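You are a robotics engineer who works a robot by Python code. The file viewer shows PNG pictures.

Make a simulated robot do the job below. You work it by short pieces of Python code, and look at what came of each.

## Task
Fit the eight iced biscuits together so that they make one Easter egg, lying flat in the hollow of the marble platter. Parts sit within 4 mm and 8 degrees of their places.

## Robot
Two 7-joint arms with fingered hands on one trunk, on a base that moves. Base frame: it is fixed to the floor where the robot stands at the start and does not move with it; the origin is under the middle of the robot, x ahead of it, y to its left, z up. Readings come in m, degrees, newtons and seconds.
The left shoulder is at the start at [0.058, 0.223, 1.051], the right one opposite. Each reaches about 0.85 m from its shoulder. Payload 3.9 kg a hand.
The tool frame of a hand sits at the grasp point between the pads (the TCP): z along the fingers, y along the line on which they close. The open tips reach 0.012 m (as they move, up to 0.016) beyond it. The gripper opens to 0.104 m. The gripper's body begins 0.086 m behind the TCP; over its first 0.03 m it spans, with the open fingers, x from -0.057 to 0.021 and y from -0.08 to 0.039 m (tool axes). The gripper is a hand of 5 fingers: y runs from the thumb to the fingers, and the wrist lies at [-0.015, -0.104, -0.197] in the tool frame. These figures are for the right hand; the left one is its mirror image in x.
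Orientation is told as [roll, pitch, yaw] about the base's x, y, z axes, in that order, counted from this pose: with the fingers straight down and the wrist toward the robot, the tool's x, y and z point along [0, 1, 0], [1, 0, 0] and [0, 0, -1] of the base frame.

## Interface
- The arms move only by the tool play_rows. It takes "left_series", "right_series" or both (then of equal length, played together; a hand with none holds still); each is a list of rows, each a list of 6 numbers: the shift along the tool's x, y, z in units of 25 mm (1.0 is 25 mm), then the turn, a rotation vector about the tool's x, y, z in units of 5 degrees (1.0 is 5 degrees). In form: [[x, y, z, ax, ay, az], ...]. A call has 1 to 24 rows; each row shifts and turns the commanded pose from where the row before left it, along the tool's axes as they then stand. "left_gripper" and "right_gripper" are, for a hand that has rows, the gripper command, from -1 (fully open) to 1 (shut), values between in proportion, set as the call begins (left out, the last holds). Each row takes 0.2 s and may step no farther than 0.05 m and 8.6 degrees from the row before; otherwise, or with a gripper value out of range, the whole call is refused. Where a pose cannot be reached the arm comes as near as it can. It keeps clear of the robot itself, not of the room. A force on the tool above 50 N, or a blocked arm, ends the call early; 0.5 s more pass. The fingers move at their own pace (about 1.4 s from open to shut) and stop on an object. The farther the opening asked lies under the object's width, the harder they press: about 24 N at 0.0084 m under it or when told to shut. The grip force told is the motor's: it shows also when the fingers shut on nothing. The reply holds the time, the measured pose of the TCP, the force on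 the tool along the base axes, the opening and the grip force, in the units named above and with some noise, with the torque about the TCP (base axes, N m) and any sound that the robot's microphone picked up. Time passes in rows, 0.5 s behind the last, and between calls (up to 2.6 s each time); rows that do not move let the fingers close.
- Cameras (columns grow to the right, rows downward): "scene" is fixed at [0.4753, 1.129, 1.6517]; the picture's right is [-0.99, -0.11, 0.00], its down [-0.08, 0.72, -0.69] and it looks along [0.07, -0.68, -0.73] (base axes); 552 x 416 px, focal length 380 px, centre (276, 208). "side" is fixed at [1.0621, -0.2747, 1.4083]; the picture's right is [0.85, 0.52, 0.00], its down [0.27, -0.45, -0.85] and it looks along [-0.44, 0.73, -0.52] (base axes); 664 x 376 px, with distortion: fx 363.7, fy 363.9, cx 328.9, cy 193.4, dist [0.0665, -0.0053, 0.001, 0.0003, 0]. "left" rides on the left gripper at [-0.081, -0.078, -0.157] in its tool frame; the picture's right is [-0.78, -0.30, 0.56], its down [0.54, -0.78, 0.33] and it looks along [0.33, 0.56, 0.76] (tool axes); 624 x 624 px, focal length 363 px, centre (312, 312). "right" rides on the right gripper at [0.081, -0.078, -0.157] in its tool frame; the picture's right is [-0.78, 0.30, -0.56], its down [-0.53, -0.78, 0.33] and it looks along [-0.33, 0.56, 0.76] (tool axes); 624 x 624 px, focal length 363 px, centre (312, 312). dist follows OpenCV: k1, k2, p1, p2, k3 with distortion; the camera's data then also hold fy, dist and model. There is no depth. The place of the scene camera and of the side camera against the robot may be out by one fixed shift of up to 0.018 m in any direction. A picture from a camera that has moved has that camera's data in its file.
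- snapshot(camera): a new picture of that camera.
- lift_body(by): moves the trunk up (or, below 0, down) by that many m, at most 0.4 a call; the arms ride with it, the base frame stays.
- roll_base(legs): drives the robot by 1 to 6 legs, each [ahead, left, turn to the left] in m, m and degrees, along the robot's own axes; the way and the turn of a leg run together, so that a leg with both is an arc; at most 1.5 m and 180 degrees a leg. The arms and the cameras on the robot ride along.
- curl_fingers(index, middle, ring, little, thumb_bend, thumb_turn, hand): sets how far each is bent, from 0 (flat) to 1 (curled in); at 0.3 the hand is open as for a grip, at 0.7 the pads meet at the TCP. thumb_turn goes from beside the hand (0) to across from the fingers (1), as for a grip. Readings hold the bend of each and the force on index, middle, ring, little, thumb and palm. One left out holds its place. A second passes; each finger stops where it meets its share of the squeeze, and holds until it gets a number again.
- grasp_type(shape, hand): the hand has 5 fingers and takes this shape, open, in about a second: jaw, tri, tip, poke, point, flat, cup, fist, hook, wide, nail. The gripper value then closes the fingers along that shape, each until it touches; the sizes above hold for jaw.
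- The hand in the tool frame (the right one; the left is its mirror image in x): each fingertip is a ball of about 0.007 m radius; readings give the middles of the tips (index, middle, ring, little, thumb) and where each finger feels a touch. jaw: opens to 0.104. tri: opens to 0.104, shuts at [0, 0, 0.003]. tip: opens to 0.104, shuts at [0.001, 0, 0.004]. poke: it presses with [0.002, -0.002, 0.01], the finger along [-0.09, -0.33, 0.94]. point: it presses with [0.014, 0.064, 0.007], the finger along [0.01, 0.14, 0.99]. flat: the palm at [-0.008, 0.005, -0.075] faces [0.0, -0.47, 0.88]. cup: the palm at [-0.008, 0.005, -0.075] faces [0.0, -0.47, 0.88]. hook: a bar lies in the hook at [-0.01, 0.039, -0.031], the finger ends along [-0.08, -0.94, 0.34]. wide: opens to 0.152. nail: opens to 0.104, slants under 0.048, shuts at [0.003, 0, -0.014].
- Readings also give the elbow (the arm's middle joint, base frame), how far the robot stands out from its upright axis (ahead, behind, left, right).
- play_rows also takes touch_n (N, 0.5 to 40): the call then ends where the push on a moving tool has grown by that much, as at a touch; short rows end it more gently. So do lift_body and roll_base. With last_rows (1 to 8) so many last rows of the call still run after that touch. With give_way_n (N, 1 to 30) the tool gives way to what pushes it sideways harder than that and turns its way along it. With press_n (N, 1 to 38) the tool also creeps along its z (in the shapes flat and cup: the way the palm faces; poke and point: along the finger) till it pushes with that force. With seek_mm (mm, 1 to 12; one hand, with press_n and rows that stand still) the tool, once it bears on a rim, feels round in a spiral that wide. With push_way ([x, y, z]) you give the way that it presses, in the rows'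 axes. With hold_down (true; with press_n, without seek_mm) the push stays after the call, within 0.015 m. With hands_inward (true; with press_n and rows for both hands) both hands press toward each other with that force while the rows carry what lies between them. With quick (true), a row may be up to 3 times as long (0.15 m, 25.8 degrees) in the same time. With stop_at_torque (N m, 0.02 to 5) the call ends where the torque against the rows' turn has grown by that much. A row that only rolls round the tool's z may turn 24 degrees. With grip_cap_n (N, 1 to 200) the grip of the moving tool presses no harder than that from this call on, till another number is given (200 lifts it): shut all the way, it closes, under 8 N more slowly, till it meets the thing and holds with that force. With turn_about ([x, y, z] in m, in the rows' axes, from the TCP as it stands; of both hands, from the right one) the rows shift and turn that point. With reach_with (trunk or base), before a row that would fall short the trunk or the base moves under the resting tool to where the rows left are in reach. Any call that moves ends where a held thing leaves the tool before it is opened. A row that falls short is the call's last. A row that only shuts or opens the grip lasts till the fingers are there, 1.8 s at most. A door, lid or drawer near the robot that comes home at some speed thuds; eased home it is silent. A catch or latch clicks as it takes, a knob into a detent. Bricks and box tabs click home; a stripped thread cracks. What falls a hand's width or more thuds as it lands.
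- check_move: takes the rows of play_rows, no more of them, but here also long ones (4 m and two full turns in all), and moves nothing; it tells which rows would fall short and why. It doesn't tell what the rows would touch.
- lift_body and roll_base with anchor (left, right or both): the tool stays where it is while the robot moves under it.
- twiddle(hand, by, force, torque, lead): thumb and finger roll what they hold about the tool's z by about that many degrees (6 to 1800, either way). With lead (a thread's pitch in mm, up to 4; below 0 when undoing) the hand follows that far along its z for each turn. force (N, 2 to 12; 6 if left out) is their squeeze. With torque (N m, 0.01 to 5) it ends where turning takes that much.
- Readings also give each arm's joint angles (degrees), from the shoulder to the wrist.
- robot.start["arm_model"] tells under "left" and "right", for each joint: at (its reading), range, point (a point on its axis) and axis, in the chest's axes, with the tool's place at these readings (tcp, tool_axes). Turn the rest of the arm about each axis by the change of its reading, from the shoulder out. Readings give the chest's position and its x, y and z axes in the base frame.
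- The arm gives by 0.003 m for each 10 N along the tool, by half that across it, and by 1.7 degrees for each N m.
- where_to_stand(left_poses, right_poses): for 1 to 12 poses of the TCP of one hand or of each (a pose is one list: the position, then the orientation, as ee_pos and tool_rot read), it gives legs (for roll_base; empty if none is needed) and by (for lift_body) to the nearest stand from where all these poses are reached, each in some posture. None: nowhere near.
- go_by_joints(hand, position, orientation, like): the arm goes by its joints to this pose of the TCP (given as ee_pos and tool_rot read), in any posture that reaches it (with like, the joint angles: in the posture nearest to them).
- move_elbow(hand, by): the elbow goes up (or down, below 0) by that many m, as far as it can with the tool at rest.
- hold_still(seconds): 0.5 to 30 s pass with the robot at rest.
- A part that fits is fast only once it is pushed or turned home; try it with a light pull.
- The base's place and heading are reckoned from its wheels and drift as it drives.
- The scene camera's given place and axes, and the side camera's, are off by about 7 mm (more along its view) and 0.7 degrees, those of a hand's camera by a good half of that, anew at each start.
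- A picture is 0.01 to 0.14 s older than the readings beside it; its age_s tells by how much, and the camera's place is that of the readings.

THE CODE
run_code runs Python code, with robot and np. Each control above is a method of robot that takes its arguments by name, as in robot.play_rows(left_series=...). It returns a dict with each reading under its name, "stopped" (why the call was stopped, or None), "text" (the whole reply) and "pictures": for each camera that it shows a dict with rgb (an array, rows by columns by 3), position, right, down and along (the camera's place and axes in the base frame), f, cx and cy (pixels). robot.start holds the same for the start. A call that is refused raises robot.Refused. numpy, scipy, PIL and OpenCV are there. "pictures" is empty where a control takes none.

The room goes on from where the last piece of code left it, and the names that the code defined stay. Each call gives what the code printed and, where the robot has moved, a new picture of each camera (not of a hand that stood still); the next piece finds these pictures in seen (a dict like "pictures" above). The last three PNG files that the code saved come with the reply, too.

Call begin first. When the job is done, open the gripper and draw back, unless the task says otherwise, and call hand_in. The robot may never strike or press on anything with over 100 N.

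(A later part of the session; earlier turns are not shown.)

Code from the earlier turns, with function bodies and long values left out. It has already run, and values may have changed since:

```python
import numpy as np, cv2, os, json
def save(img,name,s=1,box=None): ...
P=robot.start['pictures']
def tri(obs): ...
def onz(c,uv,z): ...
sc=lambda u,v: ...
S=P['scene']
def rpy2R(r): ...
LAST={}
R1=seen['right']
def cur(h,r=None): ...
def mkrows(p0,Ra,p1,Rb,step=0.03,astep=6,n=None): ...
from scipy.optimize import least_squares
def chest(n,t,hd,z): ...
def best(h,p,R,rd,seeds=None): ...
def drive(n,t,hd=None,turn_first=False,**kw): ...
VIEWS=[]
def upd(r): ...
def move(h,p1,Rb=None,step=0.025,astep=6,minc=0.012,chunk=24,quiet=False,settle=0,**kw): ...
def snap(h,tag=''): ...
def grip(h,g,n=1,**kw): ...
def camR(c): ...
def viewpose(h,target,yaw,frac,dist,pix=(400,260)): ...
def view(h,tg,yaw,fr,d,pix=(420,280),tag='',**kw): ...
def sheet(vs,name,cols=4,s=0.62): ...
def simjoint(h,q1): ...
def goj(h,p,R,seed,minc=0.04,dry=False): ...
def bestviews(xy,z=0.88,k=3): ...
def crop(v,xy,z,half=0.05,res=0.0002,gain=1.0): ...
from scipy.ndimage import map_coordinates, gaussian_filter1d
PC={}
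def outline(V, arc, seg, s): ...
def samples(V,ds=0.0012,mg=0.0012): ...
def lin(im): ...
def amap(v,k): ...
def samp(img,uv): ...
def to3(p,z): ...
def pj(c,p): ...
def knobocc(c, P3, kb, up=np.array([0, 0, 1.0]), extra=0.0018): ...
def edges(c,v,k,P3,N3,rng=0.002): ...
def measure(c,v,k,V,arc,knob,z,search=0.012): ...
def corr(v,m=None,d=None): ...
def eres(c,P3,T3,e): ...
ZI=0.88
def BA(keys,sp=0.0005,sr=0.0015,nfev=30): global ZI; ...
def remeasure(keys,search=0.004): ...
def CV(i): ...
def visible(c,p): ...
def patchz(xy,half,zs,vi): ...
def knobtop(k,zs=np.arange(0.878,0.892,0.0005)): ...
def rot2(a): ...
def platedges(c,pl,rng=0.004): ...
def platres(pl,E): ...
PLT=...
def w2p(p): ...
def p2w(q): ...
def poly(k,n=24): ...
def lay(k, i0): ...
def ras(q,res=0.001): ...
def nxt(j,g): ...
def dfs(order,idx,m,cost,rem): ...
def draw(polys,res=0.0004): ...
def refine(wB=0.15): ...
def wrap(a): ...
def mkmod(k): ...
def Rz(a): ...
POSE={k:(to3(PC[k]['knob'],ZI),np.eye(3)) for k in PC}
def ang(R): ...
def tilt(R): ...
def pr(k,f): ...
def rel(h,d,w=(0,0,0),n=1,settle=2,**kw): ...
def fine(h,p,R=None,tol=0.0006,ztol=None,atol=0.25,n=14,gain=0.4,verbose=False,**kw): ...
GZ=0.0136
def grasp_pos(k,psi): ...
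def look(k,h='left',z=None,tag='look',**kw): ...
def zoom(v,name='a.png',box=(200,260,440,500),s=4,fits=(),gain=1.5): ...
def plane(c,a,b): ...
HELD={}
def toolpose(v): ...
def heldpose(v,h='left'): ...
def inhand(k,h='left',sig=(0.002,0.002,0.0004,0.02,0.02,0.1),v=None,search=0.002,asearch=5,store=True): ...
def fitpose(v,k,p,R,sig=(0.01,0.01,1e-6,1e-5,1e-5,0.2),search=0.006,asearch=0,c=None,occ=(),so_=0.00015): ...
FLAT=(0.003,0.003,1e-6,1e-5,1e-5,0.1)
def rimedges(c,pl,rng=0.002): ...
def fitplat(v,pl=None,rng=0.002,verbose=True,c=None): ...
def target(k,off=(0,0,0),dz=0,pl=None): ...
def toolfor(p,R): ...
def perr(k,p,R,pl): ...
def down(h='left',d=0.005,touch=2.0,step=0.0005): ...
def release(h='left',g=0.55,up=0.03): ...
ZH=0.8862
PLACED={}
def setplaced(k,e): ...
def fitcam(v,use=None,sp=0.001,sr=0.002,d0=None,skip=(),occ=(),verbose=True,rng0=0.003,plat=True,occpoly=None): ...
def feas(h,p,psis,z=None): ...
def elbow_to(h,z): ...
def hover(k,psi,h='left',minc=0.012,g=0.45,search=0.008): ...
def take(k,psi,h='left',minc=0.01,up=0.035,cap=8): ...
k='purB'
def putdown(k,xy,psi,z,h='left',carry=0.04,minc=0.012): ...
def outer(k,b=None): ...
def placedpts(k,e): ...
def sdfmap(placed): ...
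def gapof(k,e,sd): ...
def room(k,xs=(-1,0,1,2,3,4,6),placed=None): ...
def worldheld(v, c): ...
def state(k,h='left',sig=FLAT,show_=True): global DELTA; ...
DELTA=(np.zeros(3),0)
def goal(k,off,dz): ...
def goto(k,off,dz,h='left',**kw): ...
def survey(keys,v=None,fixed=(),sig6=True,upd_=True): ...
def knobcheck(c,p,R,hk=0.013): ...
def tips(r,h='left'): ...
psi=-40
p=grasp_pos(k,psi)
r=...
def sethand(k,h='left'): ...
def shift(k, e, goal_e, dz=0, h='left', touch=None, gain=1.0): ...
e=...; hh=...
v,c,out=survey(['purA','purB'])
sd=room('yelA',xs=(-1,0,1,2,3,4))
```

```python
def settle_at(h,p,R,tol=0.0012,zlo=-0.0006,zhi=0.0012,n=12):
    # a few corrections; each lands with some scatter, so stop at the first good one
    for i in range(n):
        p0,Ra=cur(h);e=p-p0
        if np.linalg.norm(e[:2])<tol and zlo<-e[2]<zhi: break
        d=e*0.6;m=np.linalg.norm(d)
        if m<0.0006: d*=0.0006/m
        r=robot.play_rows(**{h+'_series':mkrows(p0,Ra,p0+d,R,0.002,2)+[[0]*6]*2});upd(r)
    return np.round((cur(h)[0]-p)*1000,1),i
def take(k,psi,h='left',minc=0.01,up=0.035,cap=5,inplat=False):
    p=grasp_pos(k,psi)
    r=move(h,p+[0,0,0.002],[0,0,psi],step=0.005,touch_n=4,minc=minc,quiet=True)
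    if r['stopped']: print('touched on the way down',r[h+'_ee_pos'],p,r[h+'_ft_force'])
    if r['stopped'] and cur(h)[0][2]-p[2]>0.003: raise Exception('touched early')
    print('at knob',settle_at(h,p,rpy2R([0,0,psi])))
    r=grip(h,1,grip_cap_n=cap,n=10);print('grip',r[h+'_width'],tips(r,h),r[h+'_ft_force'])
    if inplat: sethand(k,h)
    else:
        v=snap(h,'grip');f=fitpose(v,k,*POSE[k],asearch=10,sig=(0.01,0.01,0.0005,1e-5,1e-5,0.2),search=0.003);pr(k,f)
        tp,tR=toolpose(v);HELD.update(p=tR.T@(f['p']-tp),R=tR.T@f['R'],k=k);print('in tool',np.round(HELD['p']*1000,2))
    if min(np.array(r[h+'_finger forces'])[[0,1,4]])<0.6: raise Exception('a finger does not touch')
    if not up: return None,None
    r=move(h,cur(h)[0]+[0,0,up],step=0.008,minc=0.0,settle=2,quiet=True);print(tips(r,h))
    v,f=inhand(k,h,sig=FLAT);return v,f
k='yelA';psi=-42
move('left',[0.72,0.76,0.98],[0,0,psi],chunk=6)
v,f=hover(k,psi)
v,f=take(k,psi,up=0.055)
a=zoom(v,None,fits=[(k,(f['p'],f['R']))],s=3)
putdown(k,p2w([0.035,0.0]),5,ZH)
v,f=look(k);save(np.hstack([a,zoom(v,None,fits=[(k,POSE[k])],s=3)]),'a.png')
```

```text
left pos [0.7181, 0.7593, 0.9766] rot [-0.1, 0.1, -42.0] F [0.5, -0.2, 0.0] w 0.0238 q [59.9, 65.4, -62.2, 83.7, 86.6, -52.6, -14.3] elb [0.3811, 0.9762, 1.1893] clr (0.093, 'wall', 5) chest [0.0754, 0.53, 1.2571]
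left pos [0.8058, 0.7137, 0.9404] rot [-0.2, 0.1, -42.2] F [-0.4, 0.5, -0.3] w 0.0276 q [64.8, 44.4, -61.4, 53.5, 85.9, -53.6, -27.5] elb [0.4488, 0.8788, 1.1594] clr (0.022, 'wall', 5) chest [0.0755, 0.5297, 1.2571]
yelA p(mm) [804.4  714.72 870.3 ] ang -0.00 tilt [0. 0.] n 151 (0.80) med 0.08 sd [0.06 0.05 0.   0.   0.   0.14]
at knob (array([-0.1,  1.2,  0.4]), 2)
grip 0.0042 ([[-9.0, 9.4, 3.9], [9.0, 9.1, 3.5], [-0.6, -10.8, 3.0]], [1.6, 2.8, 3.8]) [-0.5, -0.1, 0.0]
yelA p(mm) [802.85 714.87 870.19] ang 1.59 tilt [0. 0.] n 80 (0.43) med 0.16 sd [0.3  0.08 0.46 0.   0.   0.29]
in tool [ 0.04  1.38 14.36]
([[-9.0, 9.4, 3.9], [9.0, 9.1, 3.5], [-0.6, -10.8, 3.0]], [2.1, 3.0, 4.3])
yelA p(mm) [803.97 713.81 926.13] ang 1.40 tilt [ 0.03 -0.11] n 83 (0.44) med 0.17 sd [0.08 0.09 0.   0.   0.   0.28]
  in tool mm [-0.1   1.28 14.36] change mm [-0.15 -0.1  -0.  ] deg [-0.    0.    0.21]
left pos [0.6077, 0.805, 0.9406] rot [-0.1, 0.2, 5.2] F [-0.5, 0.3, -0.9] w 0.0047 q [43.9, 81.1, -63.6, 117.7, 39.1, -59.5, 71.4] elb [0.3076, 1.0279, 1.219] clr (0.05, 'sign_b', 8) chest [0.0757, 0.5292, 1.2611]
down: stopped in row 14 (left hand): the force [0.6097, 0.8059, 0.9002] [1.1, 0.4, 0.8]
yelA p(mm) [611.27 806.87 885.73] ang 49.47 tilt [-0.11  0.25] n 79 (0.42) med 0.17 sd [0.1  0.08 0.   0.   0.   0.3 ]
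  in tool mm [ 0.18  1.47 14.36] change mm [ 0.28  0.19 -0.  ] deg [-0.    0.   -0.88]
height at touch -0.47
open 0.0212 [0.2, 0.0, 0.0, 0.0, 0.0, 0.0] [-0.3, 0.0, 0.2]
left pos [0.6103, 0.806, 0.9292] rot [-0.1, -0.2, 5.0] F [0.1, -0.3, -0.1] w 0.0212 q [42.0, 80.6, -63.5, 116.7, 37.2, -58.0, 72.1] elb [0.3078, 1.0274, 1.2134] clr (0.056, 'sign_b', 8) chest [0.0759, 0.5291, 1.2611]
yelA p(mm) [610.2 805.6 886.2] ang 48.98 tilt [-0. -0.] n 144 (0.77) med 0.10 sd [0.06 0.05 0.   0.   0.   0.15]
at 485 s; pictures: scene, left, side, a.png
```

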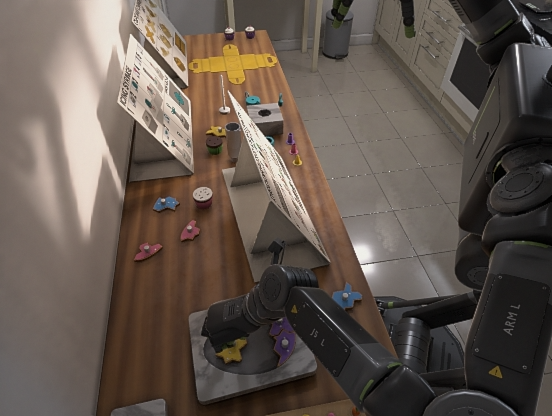

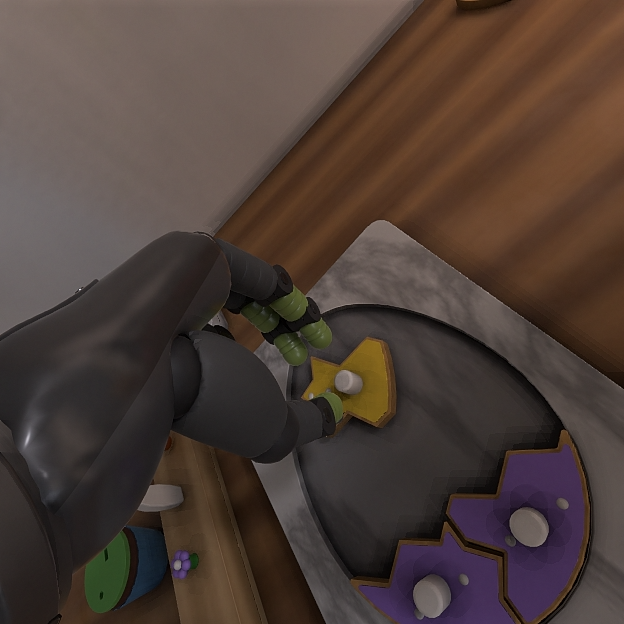

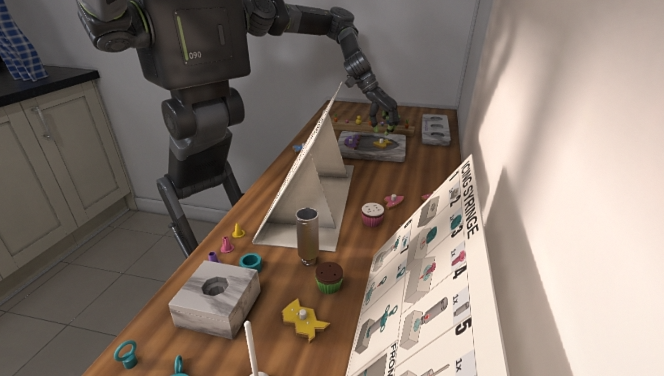

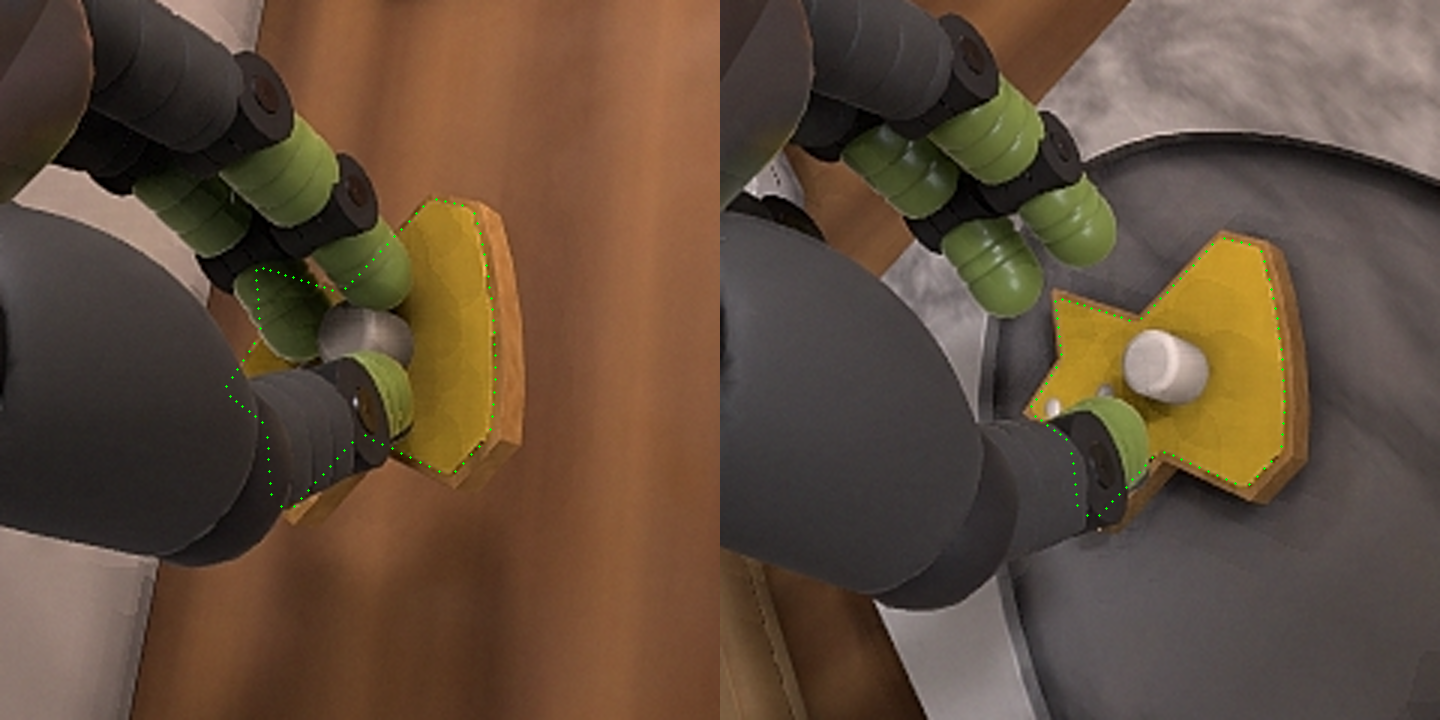

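```python
psi=-75
move('left',cur('left')[0]+[0,0,0.02],quiet=True)
v,f=hover(k,psi);v,f=take(k,psi,up=0.03,inplat=True)
def approach(k,off,h='left',minc=0.012):
    global DELTA
    DELTA=(np.zeros(3),0)
    tp,tR=goal(k,off,0.03);move(h,tp,tR,chunk=6,minc=minc)
    tp,tR=goal(k,off,0.0135);move(h,tp,tR,step=0.005,settle=2,quiet=True,minc=minc)
    return state(k,h)
off=(4.5,3,-1)
v,e,hh=approach(k,off)
shift(k,e,off,dz=11-hh);v,e,hh=state(k)
print('gap here',gapof(k,e,sd))
if gapof(k,e,sd)>0.9:
    down(d=(hh-1.8)/1000,touch=2.0,step=0.0007);v,e,hh=state(k)
zoom(v,fits=[(k,heldpose(v))],gain=2)
```

```text
left pos [0.6108, 0.8045, 0.9536] rot [-0.4, -0.3, -75.1] F [0.2, 0.1, -0.2] w 0.0268 q [45.8, 77.7, -56.7, 90.1, 114.1, -58.2, -61.5] elb [0.3234, 1.0172, 1.2089] clr (0.107, 'rack', 7) chest [0.0764, 0.5293, 1.2611]
yelA p(mm) [611.96 805.47 886.2 ] ang 48.87 tilt [-0. -0.] n 109 (0.58) med 0.11 sd [0.08 0.08 0.   0.   0.   0.17]
at knob (array([ 0.1, -0.2,  0.6]), 1)
grip 0.0047 ([[-9.6, 7.6, 4.9], [8.6, 9.4, 4.0], [0.3, -11.1, 3.1]], [2.8, 2.6, 4.7]) [-0.6, 0.6, 0.9]
cam d mm [ 1.55  0.14 -1.33] deg [-0.02  0.05 -0.17] [134, 44, ('purA', 170), ('purB', 146)] med px 0.22
yelA p(mm) [612.   805.22 886.22] ang 48.57 tilt [-0. -0.] n 85 (0.45) med 0.22 sd [0.16 0.1  0.2  0.   0.   0.23]
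in tool [ 0.27  1.76 14.39]
([[-9.6, 7.6, 4.9], [8.6, 9.4, 4.0], [0.3, -11.1, 3.1]], [2.8, 2.6, 4.7])
yelA p(mm) [612.11 805.82 915.93] ang 48.78 tilt [0.08 0.03] n 76 (0.40) med 0.23 sd [0.12 0.08 0.   0.   0.   0.26]
  in tool mm [ 0.14  1.67 14.39] change mm [-0.13 -0.09 -0.  ] deg [ 0.   -0.   -0.06]
left pos [0.5723, 0.7456, 0.9296] rot [0.0, -0.2, -46.3] F [0.6, 0.3, -0.3] w 0.0047 q [44.2, 82.8, -65.6, 114.6, 74.1, -36.1, 2.8] elb [0.3028, 1.0331, 1.2228] clr (0.09, 'sign_b', 8) chest [0.0751, 0.5297, 1.259]
yelA p(mm) [574.18 747.95 902.2 ] ang 79.30 tilt [0.07 0.33] n 94 (0.50) med 0.13 sd [0.09 0.07 0.   0.   0.   0.17]
  in tool mm [-0.39  1.37 14.39] change mm [-0.52 -0.29 -0.  ] deg [-0.    0.   -1.86]
cam d mm [-0.79 -0.7  -0.57] deg [-0.03  0.03  0.03] [47, 0, ('purA', 170), ('purB', 164)] med px 0.18
  ERR [4.12 3.88 0.96] height 15.38 F [0.1, -0.4, 0.1] [3.0, 2.4, 0.1, 0.0, 4.4]
yelA p(mm) [572.71 747.07 897.43] ang 75.88 tilt [0.26 0.22] n 103 (0.55) med 0.21 sd [0.1  0.07 0.   0.   0.   0.2 ]
  in tool mm [-0.23  1.49 14.39] change mm [ 0.16  0.12 -0.  ] deg [0.   0.   1.55]
cam d mm [0.08 0.2  0.1 ] deg [ 0.04 -0.05 -0.  ] [50, 1, ('purA', 170), ('purB', 163)] med px 0.17
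  ERR [ 3.84  4.16 -2.49] height 11.43 F [-1.0, 0.0, -0.6] [2.9, 2.8, 0.0, 0.0, 4.6]
gap here 1.3370594
down: None [0.5721, 0.7482, 0.9031] [-0.1, 0.4, -0.4]
yelA p(mm) [573.45 746.61 888.99] ang 75.72 tilt [0.28 0.13] n 93 (0.49) med 0.28 sd [0.11 0.09 0.   0.   0.   0.26]
  in tool mm [-0.17  1.55 14.39] change mm [ 0.06  0.06 -0.  ] deg [0.   0.   0.15]
cam d mm [ 0.12 -0.35 -0.52] deg [-0.02 -0.03 -0.01] [42, 2, ('purA', 157), ('purB', 145)] med px 0.17
  ERR [ 4.09  2.79 -2.65] height 2.34 F [0.3, -0.1, -0.3] [2.9, 2.9, 0.0, 0.1, 4.6]
at 510 s; pictures: scene, left, side, a.png
```

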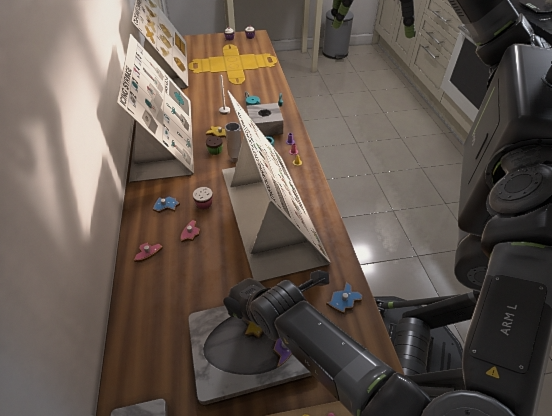

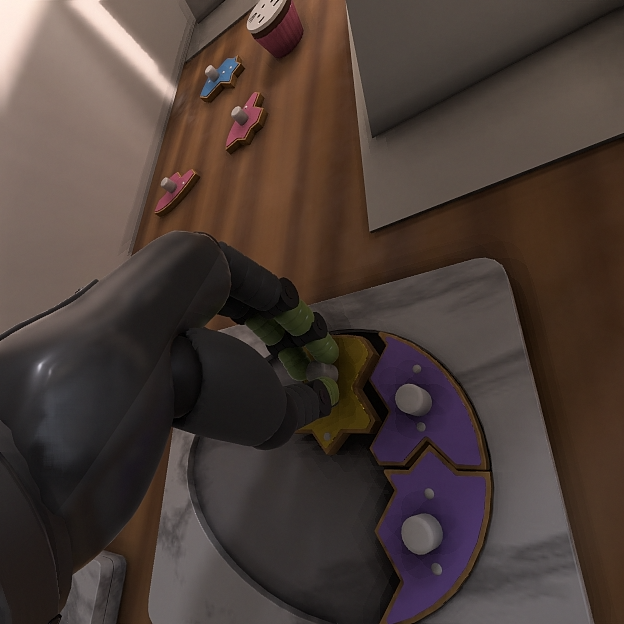

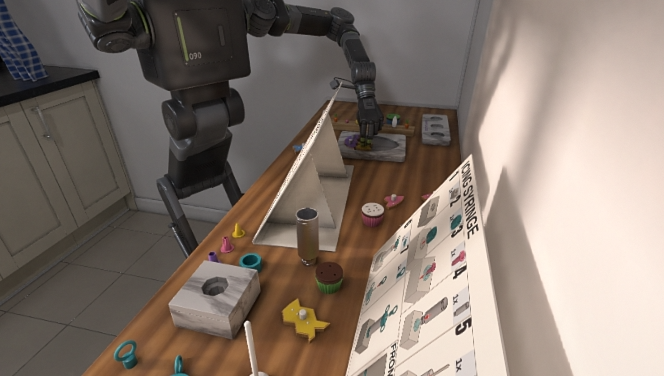

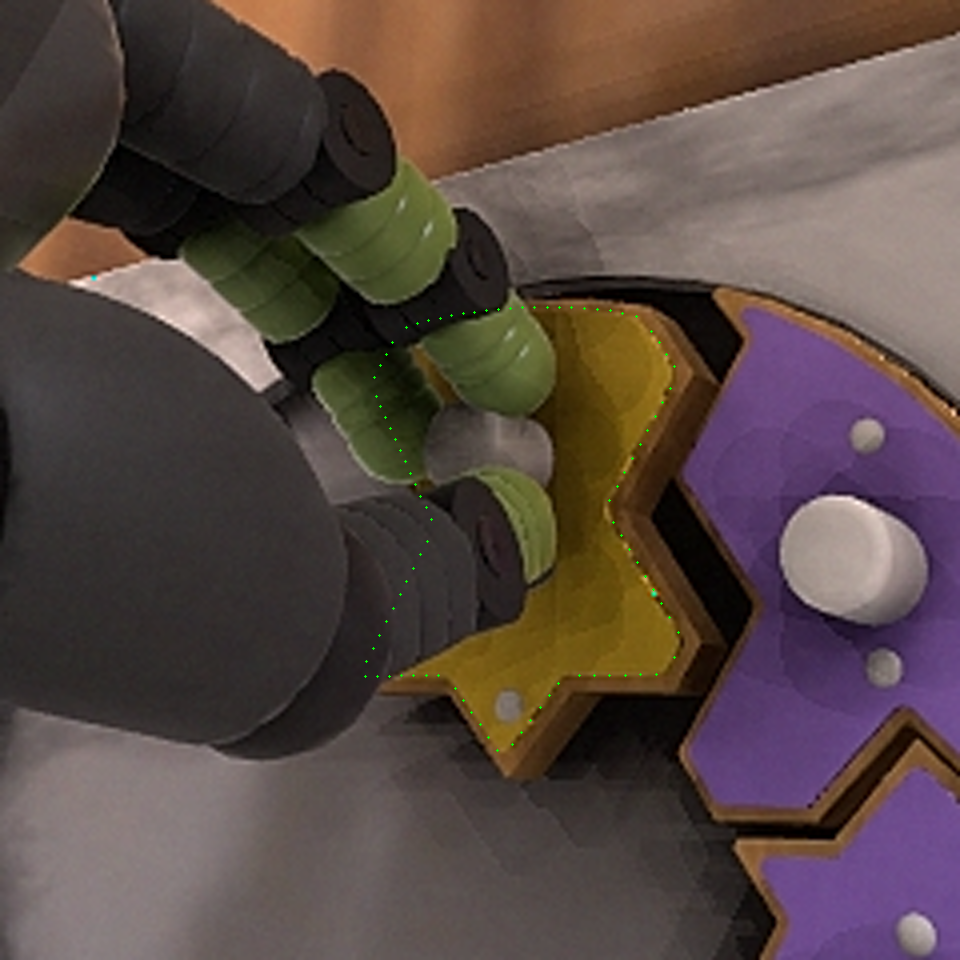

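```python
import io,contextlib
def qstate(k,h='left',**kw):
    with contextlib.redirect_stdout(io.StringIO()): v,e,hh=state(k,h,**kw)
    print('  ERR',np.round(e,2),'h %.1f'%hh,'F',LAST[h+'_ft_force'],'in tool',np.round(HELD['p']*1000,1));return v,e,hh
def slide(k,g,e,hh,hgoal=1.0,tol=0.45,atol=0.9,n=8,h='left',fmax=3.0):
    for i in range(n):
        if np.linalg.norm(e[:2]-g[:2])<tol and abs(e[2]-g[2])<atol and hh<hgoal+0.7: break
        F=np.array(LAST[h+'_ft_force'])
        if i and np.linalg.norm(F[:2])>fmax: print('  pressing, stop');break
        shift(k,e,g,dz=hgoal-hh,h=h,gain=1.0 if np.linalg.norm(e[:2]-g[:2])>2 else 0.8,touch=4);v,e,hh=qstate(k,h)
    return e,hh
def finish(k,e,hh,keys,h='left'):
    if hh>1.2: down(h,d=min(0.003,(hh-0.2)/1000),touch=1.5,step=0.0004);v,e,hh=qstate(k,h)
    POSE[k]=target(k,e,0,PLT);release(h)
    return overview(keys)
def overview(keys):
    move('left',[0.585,0.835,0.975],[0,22,-38],settle=2,quiet=True)
    v,c,out=survey(keys);save(crop(c,PLT[:2],ZH,0.105,0.0002,2.0),'a.png');return v,c,out
e,hh=slide(k,np.array((-0.2,-0.5,0)),e,hh)
v,c,out=finish(k,e,hh,['purA','purB','yelA'])
```

```text
ERR [ 0.05 -0.26 -0.2 ] h 0.9 F [-0.6, -0.4, 0.4] in tool [-0.1  1.6 14.4]
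open 0.0222 [0.1, 0.0, 0.0, 0.0, 0.0, 0.0] [-0.3, 0.5, -0.4]
left pos [0.5685, 0.7433, 0.9325] rot [0.1, 0.4, -45.8] F [0.7, 0.8, -0.6] w 0.0222 q [43.6, 82.5, -64.7, 115.6, 72.0, -37.2, 5.4] elb [0.3059, 1.0291, 1.2224] clr (0.085, 'sign_b', 8) chest [0.075, 0.5296, 1.259]
cam d mm [ 0.07 -0.53 -0.39] deg [-0.03 -0.01  0.04] [163, 40] med px 0.12
  purA err [ 0.14  0.91 -0.39] frac 0.98 med 0.09 | 6d: dz 0.0(1.2) tilt [-1.2  1.3]
  purB err [-0.15  0.47 -1.69] frac 0.99 med 0.13 | 6d: dz 0.0(1.2) tilt [2.7 1.7]
  yelA err [-0.26 -0.02 -1.5 ] frac 0.86 med 0.08 | 6d: dz -0.2(1.5) tilt [ 0.1 -0.4]
at 519 s; pictures: scene, left, side, a.png
```

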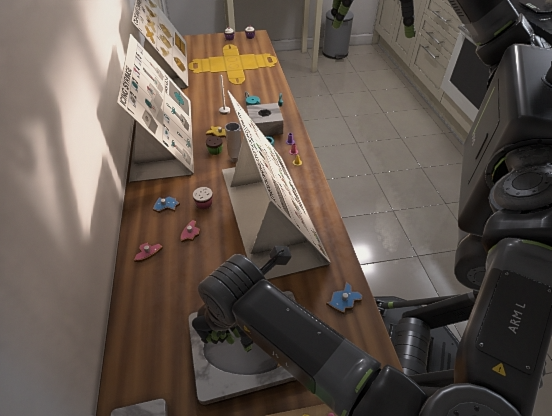

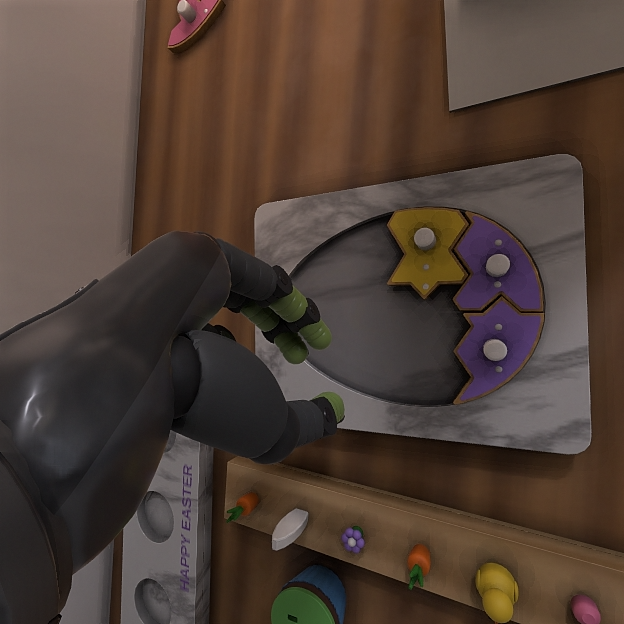

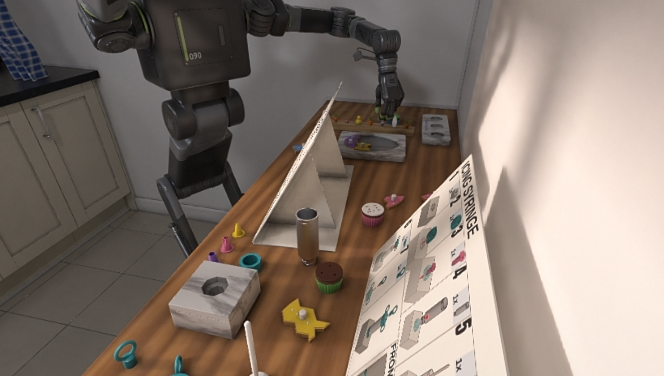

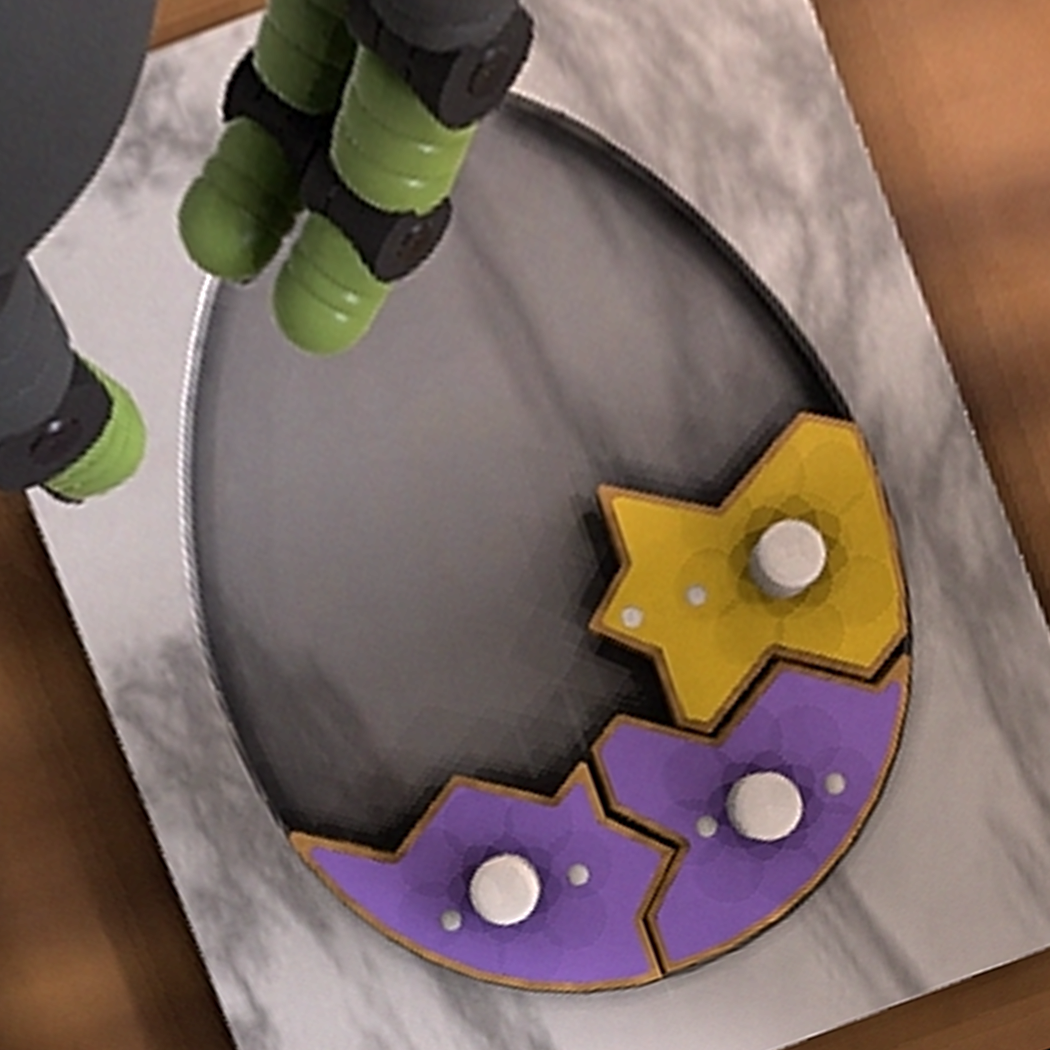

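```python
cR1=R1
print('tube',tri([(R1,(188,178)),(P['right'],(459/2,196/2))]),'plunger top',tri([(P['right'],(766/2,351/2)),(S,sc(485,226))]))
print('block',[np.round(tri([(P['right'],a),(R1,b)])[0],3) for a,b in [((537/2,384/2),(223,246)),((645/2,435/2),(270,264))]])
print('sign2',onz(P['right'],(730/2,381/2),0.865),onz(S,sc(401,521),0.872))
for n,t,hd in [(0.15,-0.37,16),(0.2,-0.37,16),(0.15,-0.3,5)]:
    rd=chest(n,t,hd,1.26);o=[]
    for ps in range(-30,61,10):
        b=best('left',POSE['yelB'][0]+[0,0,GZ],rpy2R([0,0,ps]),rd);o.append('%d:%s'%(ps,'-' if b[1] is None else '%d%s'%(b[0]*1000,b[2][1][:5]+str(b[2][2]))))
    print(n,t,hd,' '.join(o))
move('left',[0.62,0.80,1.10],[0,5,-20],chunk=4)
move('left',[0.64,0.78,1.25],[0,0,-15],chunk=4)
```

```text
tube (array([0.734 , 0.2047, 0.9725]), [np.float64(0.001302373909331945), np.float64(0.0013023739093318788)]) plunger top (array([ 0.786 , -0.0597,  1.0199]), [np.float64(0.0013412438207769438), np.float64(0.0013412438207772968)])
block [array([0.696, 0.08 , 0.909]), array([ 0.727, -0.025,  0.913])]
sign2 [ 0.9493 -0.1099  0.865 ] [0.82   0.2792 0.872 ]
0.15 -0.37 16 -30:34sign25 -20:36sign25 -10:34cupC5 0:26cupC5 10:19cupC5 20:13cupC5 30:4plung8 40:-10plung8 50:-11plung8 60:0plung8
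0.2 -0.37 16 -30:34sign25 -20:36sign25 -10:35cupC5 0:26cupC5 10:19cupC5 20:13cupC5 30:4plung8 40:-10plung8 50:-11plung8 60:0plung8
0.15 -0.3 5 -30:34sign25 -20:36sign25 -10:35cupC5 0:26cupC5 10:19cupC5 20:13cupC5 30:4plung8 40:-10plung8 50:-11plung8 60:0plung8
left pos [0.6205, 0.7988, 1.1013] rot [0.6, 4.9, -19.9] F [0.1, -0.3, 1.0] w 0.0222 q [63.7, 82.3, -52.5, 111.4, 77.5, -72.5, 24.0] elb [0.3125, 1.0306, 1.2445] clr (0.129, 'sign_b', 8) chest [0.0753, 0.5305, 1.2609]
left pos [0.6404, 0.7818, 1.2473] rot [-0.4, -0.1, -14.8] F [0.3, -0.3, 0.8] w 0.0222 q [84.4, 69.9, -46.4, 102.8, 77.4, -95.6, 27.4] elb [0.3736, 0.9909, 1.2622] clr (0.164, 'wall', 5) chest [0.0762, 0.5301, 1.2582]
at 523 s; pictures: scene, left, side
```

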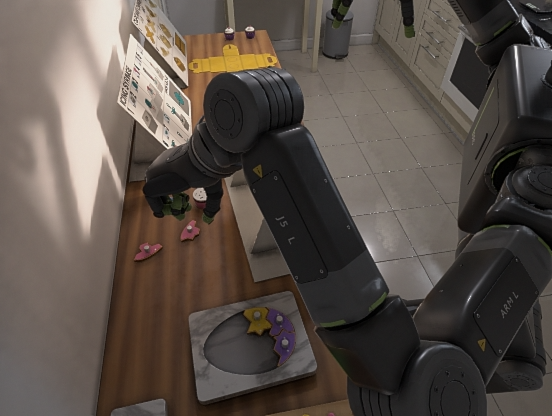

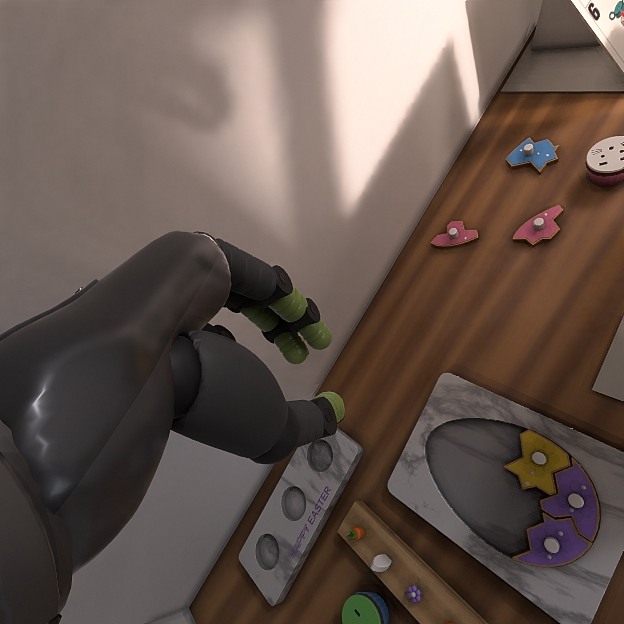

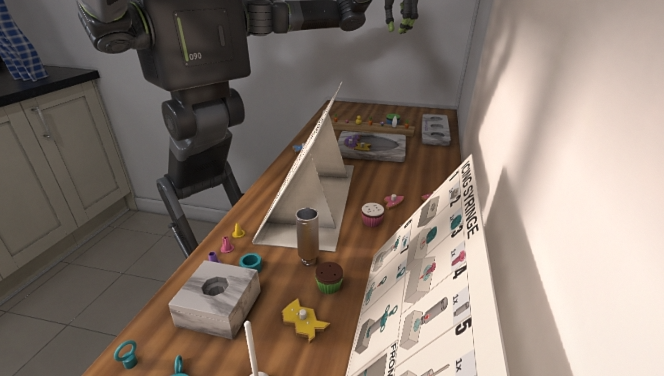

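```python
r=drive(0.11,0.47)
r=drive(0.11,-0.33)
snap('left','yB');sheet([VIEWS[-1]],'a.png',1,1.6)
```

```text
stopped: None
left pos [0.5112, 0.7465, 1.2494] rot [-0.4, -0.1, -14.7] F [0.5, -0.5, -0.9] w 0.0222 gf 0.1 q [84.4, 69.9, -46.3, 102.7, 77.4, -95.6, 27.3] elb [0.2462, 0.9575, 1.2585]
right pos [0.2734, 0.4426, 1.3915] rot [-0.2, 0.0, -15.2] F [0.2, -0.6, 0.0] w 0.1037 gf 0.1 q [129.5, 8.2, -64.6, 96.3, -84.3, 115.4, -90.1] elb [0.1562, 0.1732, 1.4726]
{'time_s': 525.4, 'robot x, y, heading': [-0.0259, 0.4839, -15.1], 'chest position': [-0.0529, 0.4939, 1.2579], 'stands out': [0.507, 0.317, 0.601, 0.313], 'trunk travel left (down, up)': [-0.372, 0.019]} [[0.9652, -0.2614, -0.0026], [0.2614, 0.9652, -0.0018], [0.003, 0.0011, 1.0]]
base nt [0.111  0.4717 0.    ]
stopped: None
left pos [0.7369, -0.0219, 1.2478] rot [-0.5, 0.1, -14.7] F [-0.1, 1.5, -0.3] w 0.0222 gf 0.0 q [84.4, 70.0, -46.3, 102.7, 77.4, -95.5, 27.3] elb [0.4674, 0.1839, 1.2591]
right pos [0.4995, -0.3275, 1.3909] rot [-0.3, 0.0, -15.2] F [-0.1, -0.1, -0.2] w 0.1037 gf 0.0 q [129.5, 8.2, -64.6, 96.2, -84.3, 115.4, -90.2] elb [0.3808, -0.5965, 1.4737]
{'time_s': 529.9, 'robot x, y, heading': [0.1991, -0.2908, -14.9], 'chest position': [0.1734, -0.2763, 1.2583], 'stands out': [0.506, 0.317, 0.603, 0.311], 'trunk travel left (down, up)': [-0.372, 0.019]} [[0.9654, -0.2608, -0.0021], [0.2608, 0.9654, -0.0032], [0.0029, 0.0025, 1.0]]
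base nt [ 0.1095 -0.335   0.    ]
at 530 s; pictures: scene, right, left, side, a.png
```

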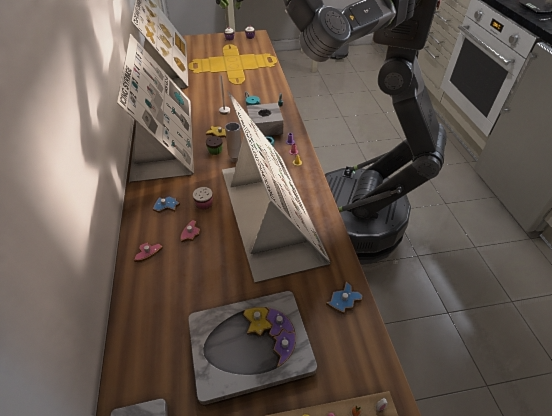

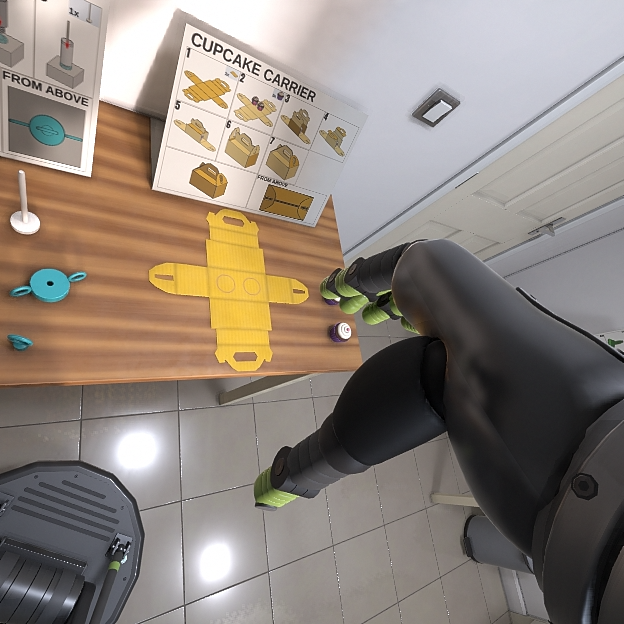

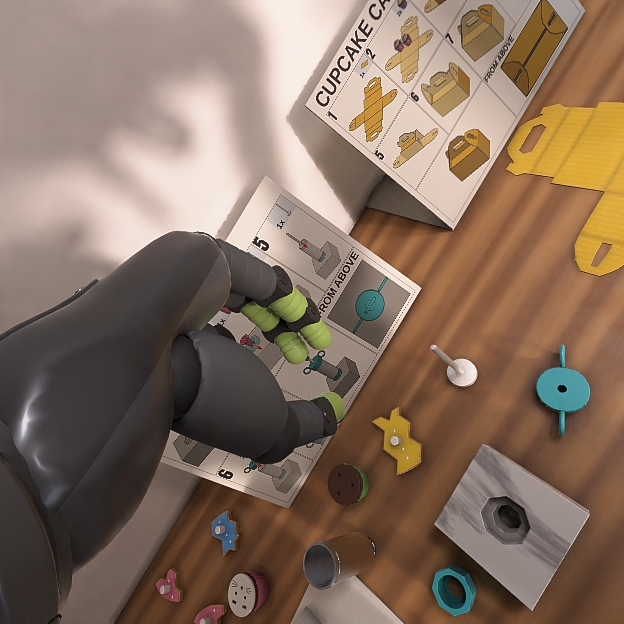

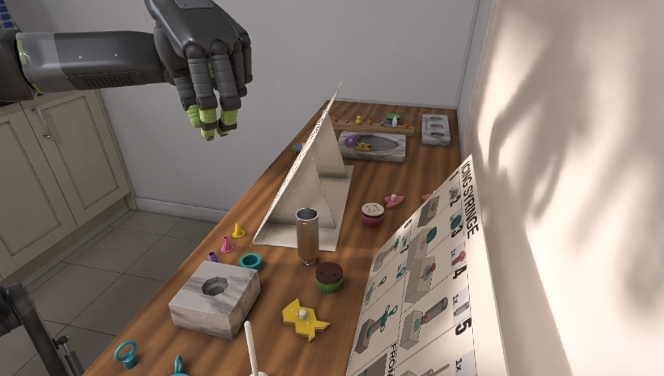

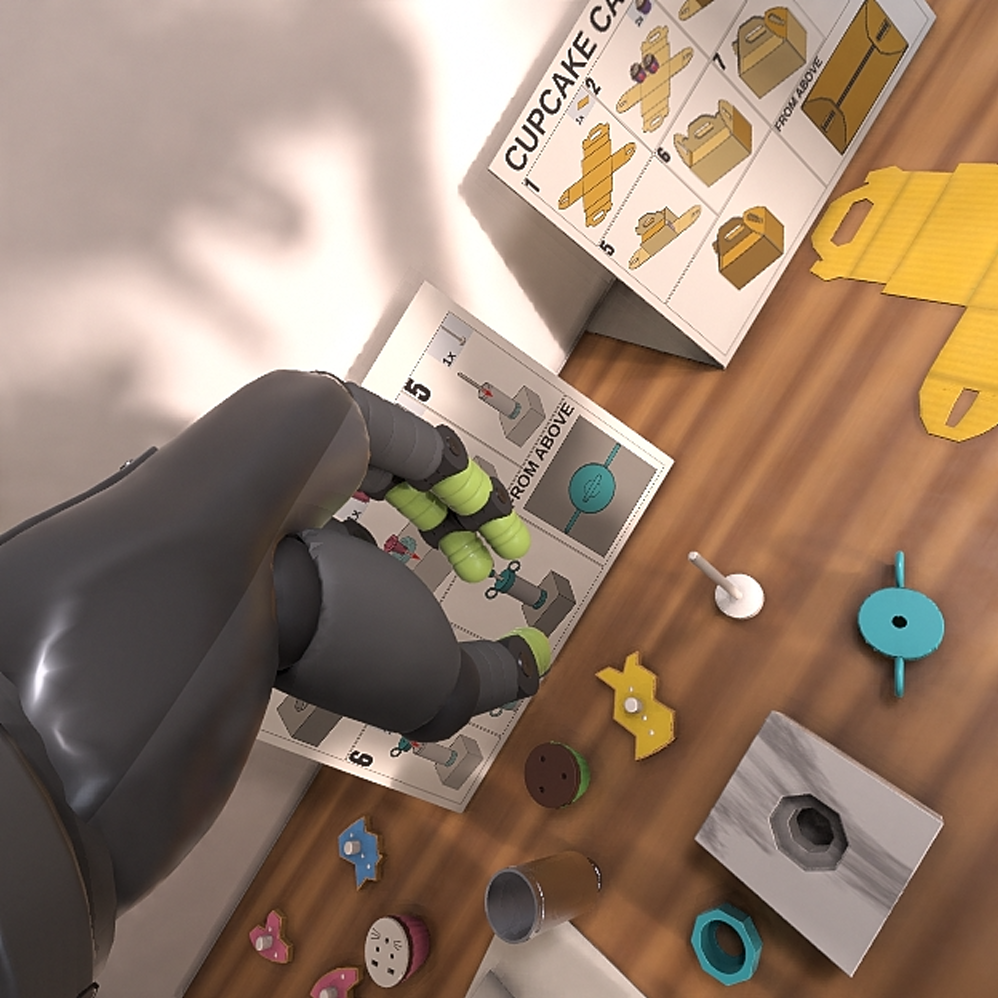

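```python
r=robot.hold_still(seconds=0.5);upd(r);print(r['left_ee_pos'],r['left_tool_rot'],r['robot x, y, heading'],PLACED)
vA=VIEWS[-1];cA=corr(vA)
for kk in ('blue1','pinkB'):
    f=fitpose(vA,kk,*POSE[kk],search=0.02);pr(kk,f);print(POSE[kk][0])
print('yelB knob',onz(cA,(395,441),0.884))
move('left',[0.70,0.11,1.22],[0,0,-15],chunk=4,settle=3)
robot.hold_still(seconds=0.5);vB=snap('left','yB');sheet([vB],'a.png',1,1.6)
```

```text
[0.7366, -0.0245, 1.2489] [-0.5, 0.0, -14.8] [0.1991, -0.2908, -14.9] {'purA': array([ 0.1424,  0.9051, -0.3942]), 'purB': array([-0.1549,  0.4703, -1.6871]), 'yelA': array([-0.2564, -0.021 , -1.4974])}
blue1 no fit
[0.8805 0.4196 0.8703]
pinkB p(mm) [868.3  580.84 870.3 ] ang -0.93 tilt [0. 0.] n 72 (0.42) med 0.08 sd [0.28 0.44 0.   0.   0.   0.53]
[0.8705 0.5841 0.8703]
yelB knob [0.7892 0.0642 0.884 ]
left pos [0.7, 0.1099, 1.2188] rot [0.0, 0.0, -14.7] F [0.4, 0.6, -0.2] w 0.0222 q [74.6, 93.0, -45.3, 100.8, 90.6, -82.0, 9.0] elb [0.3546, 0.2405, 1.2738] clr (0.152, 'sign', 5) chest [0.1725, -0.2778, 1.2593]
at 534 s; pictures: scene, left, side, a.png
```

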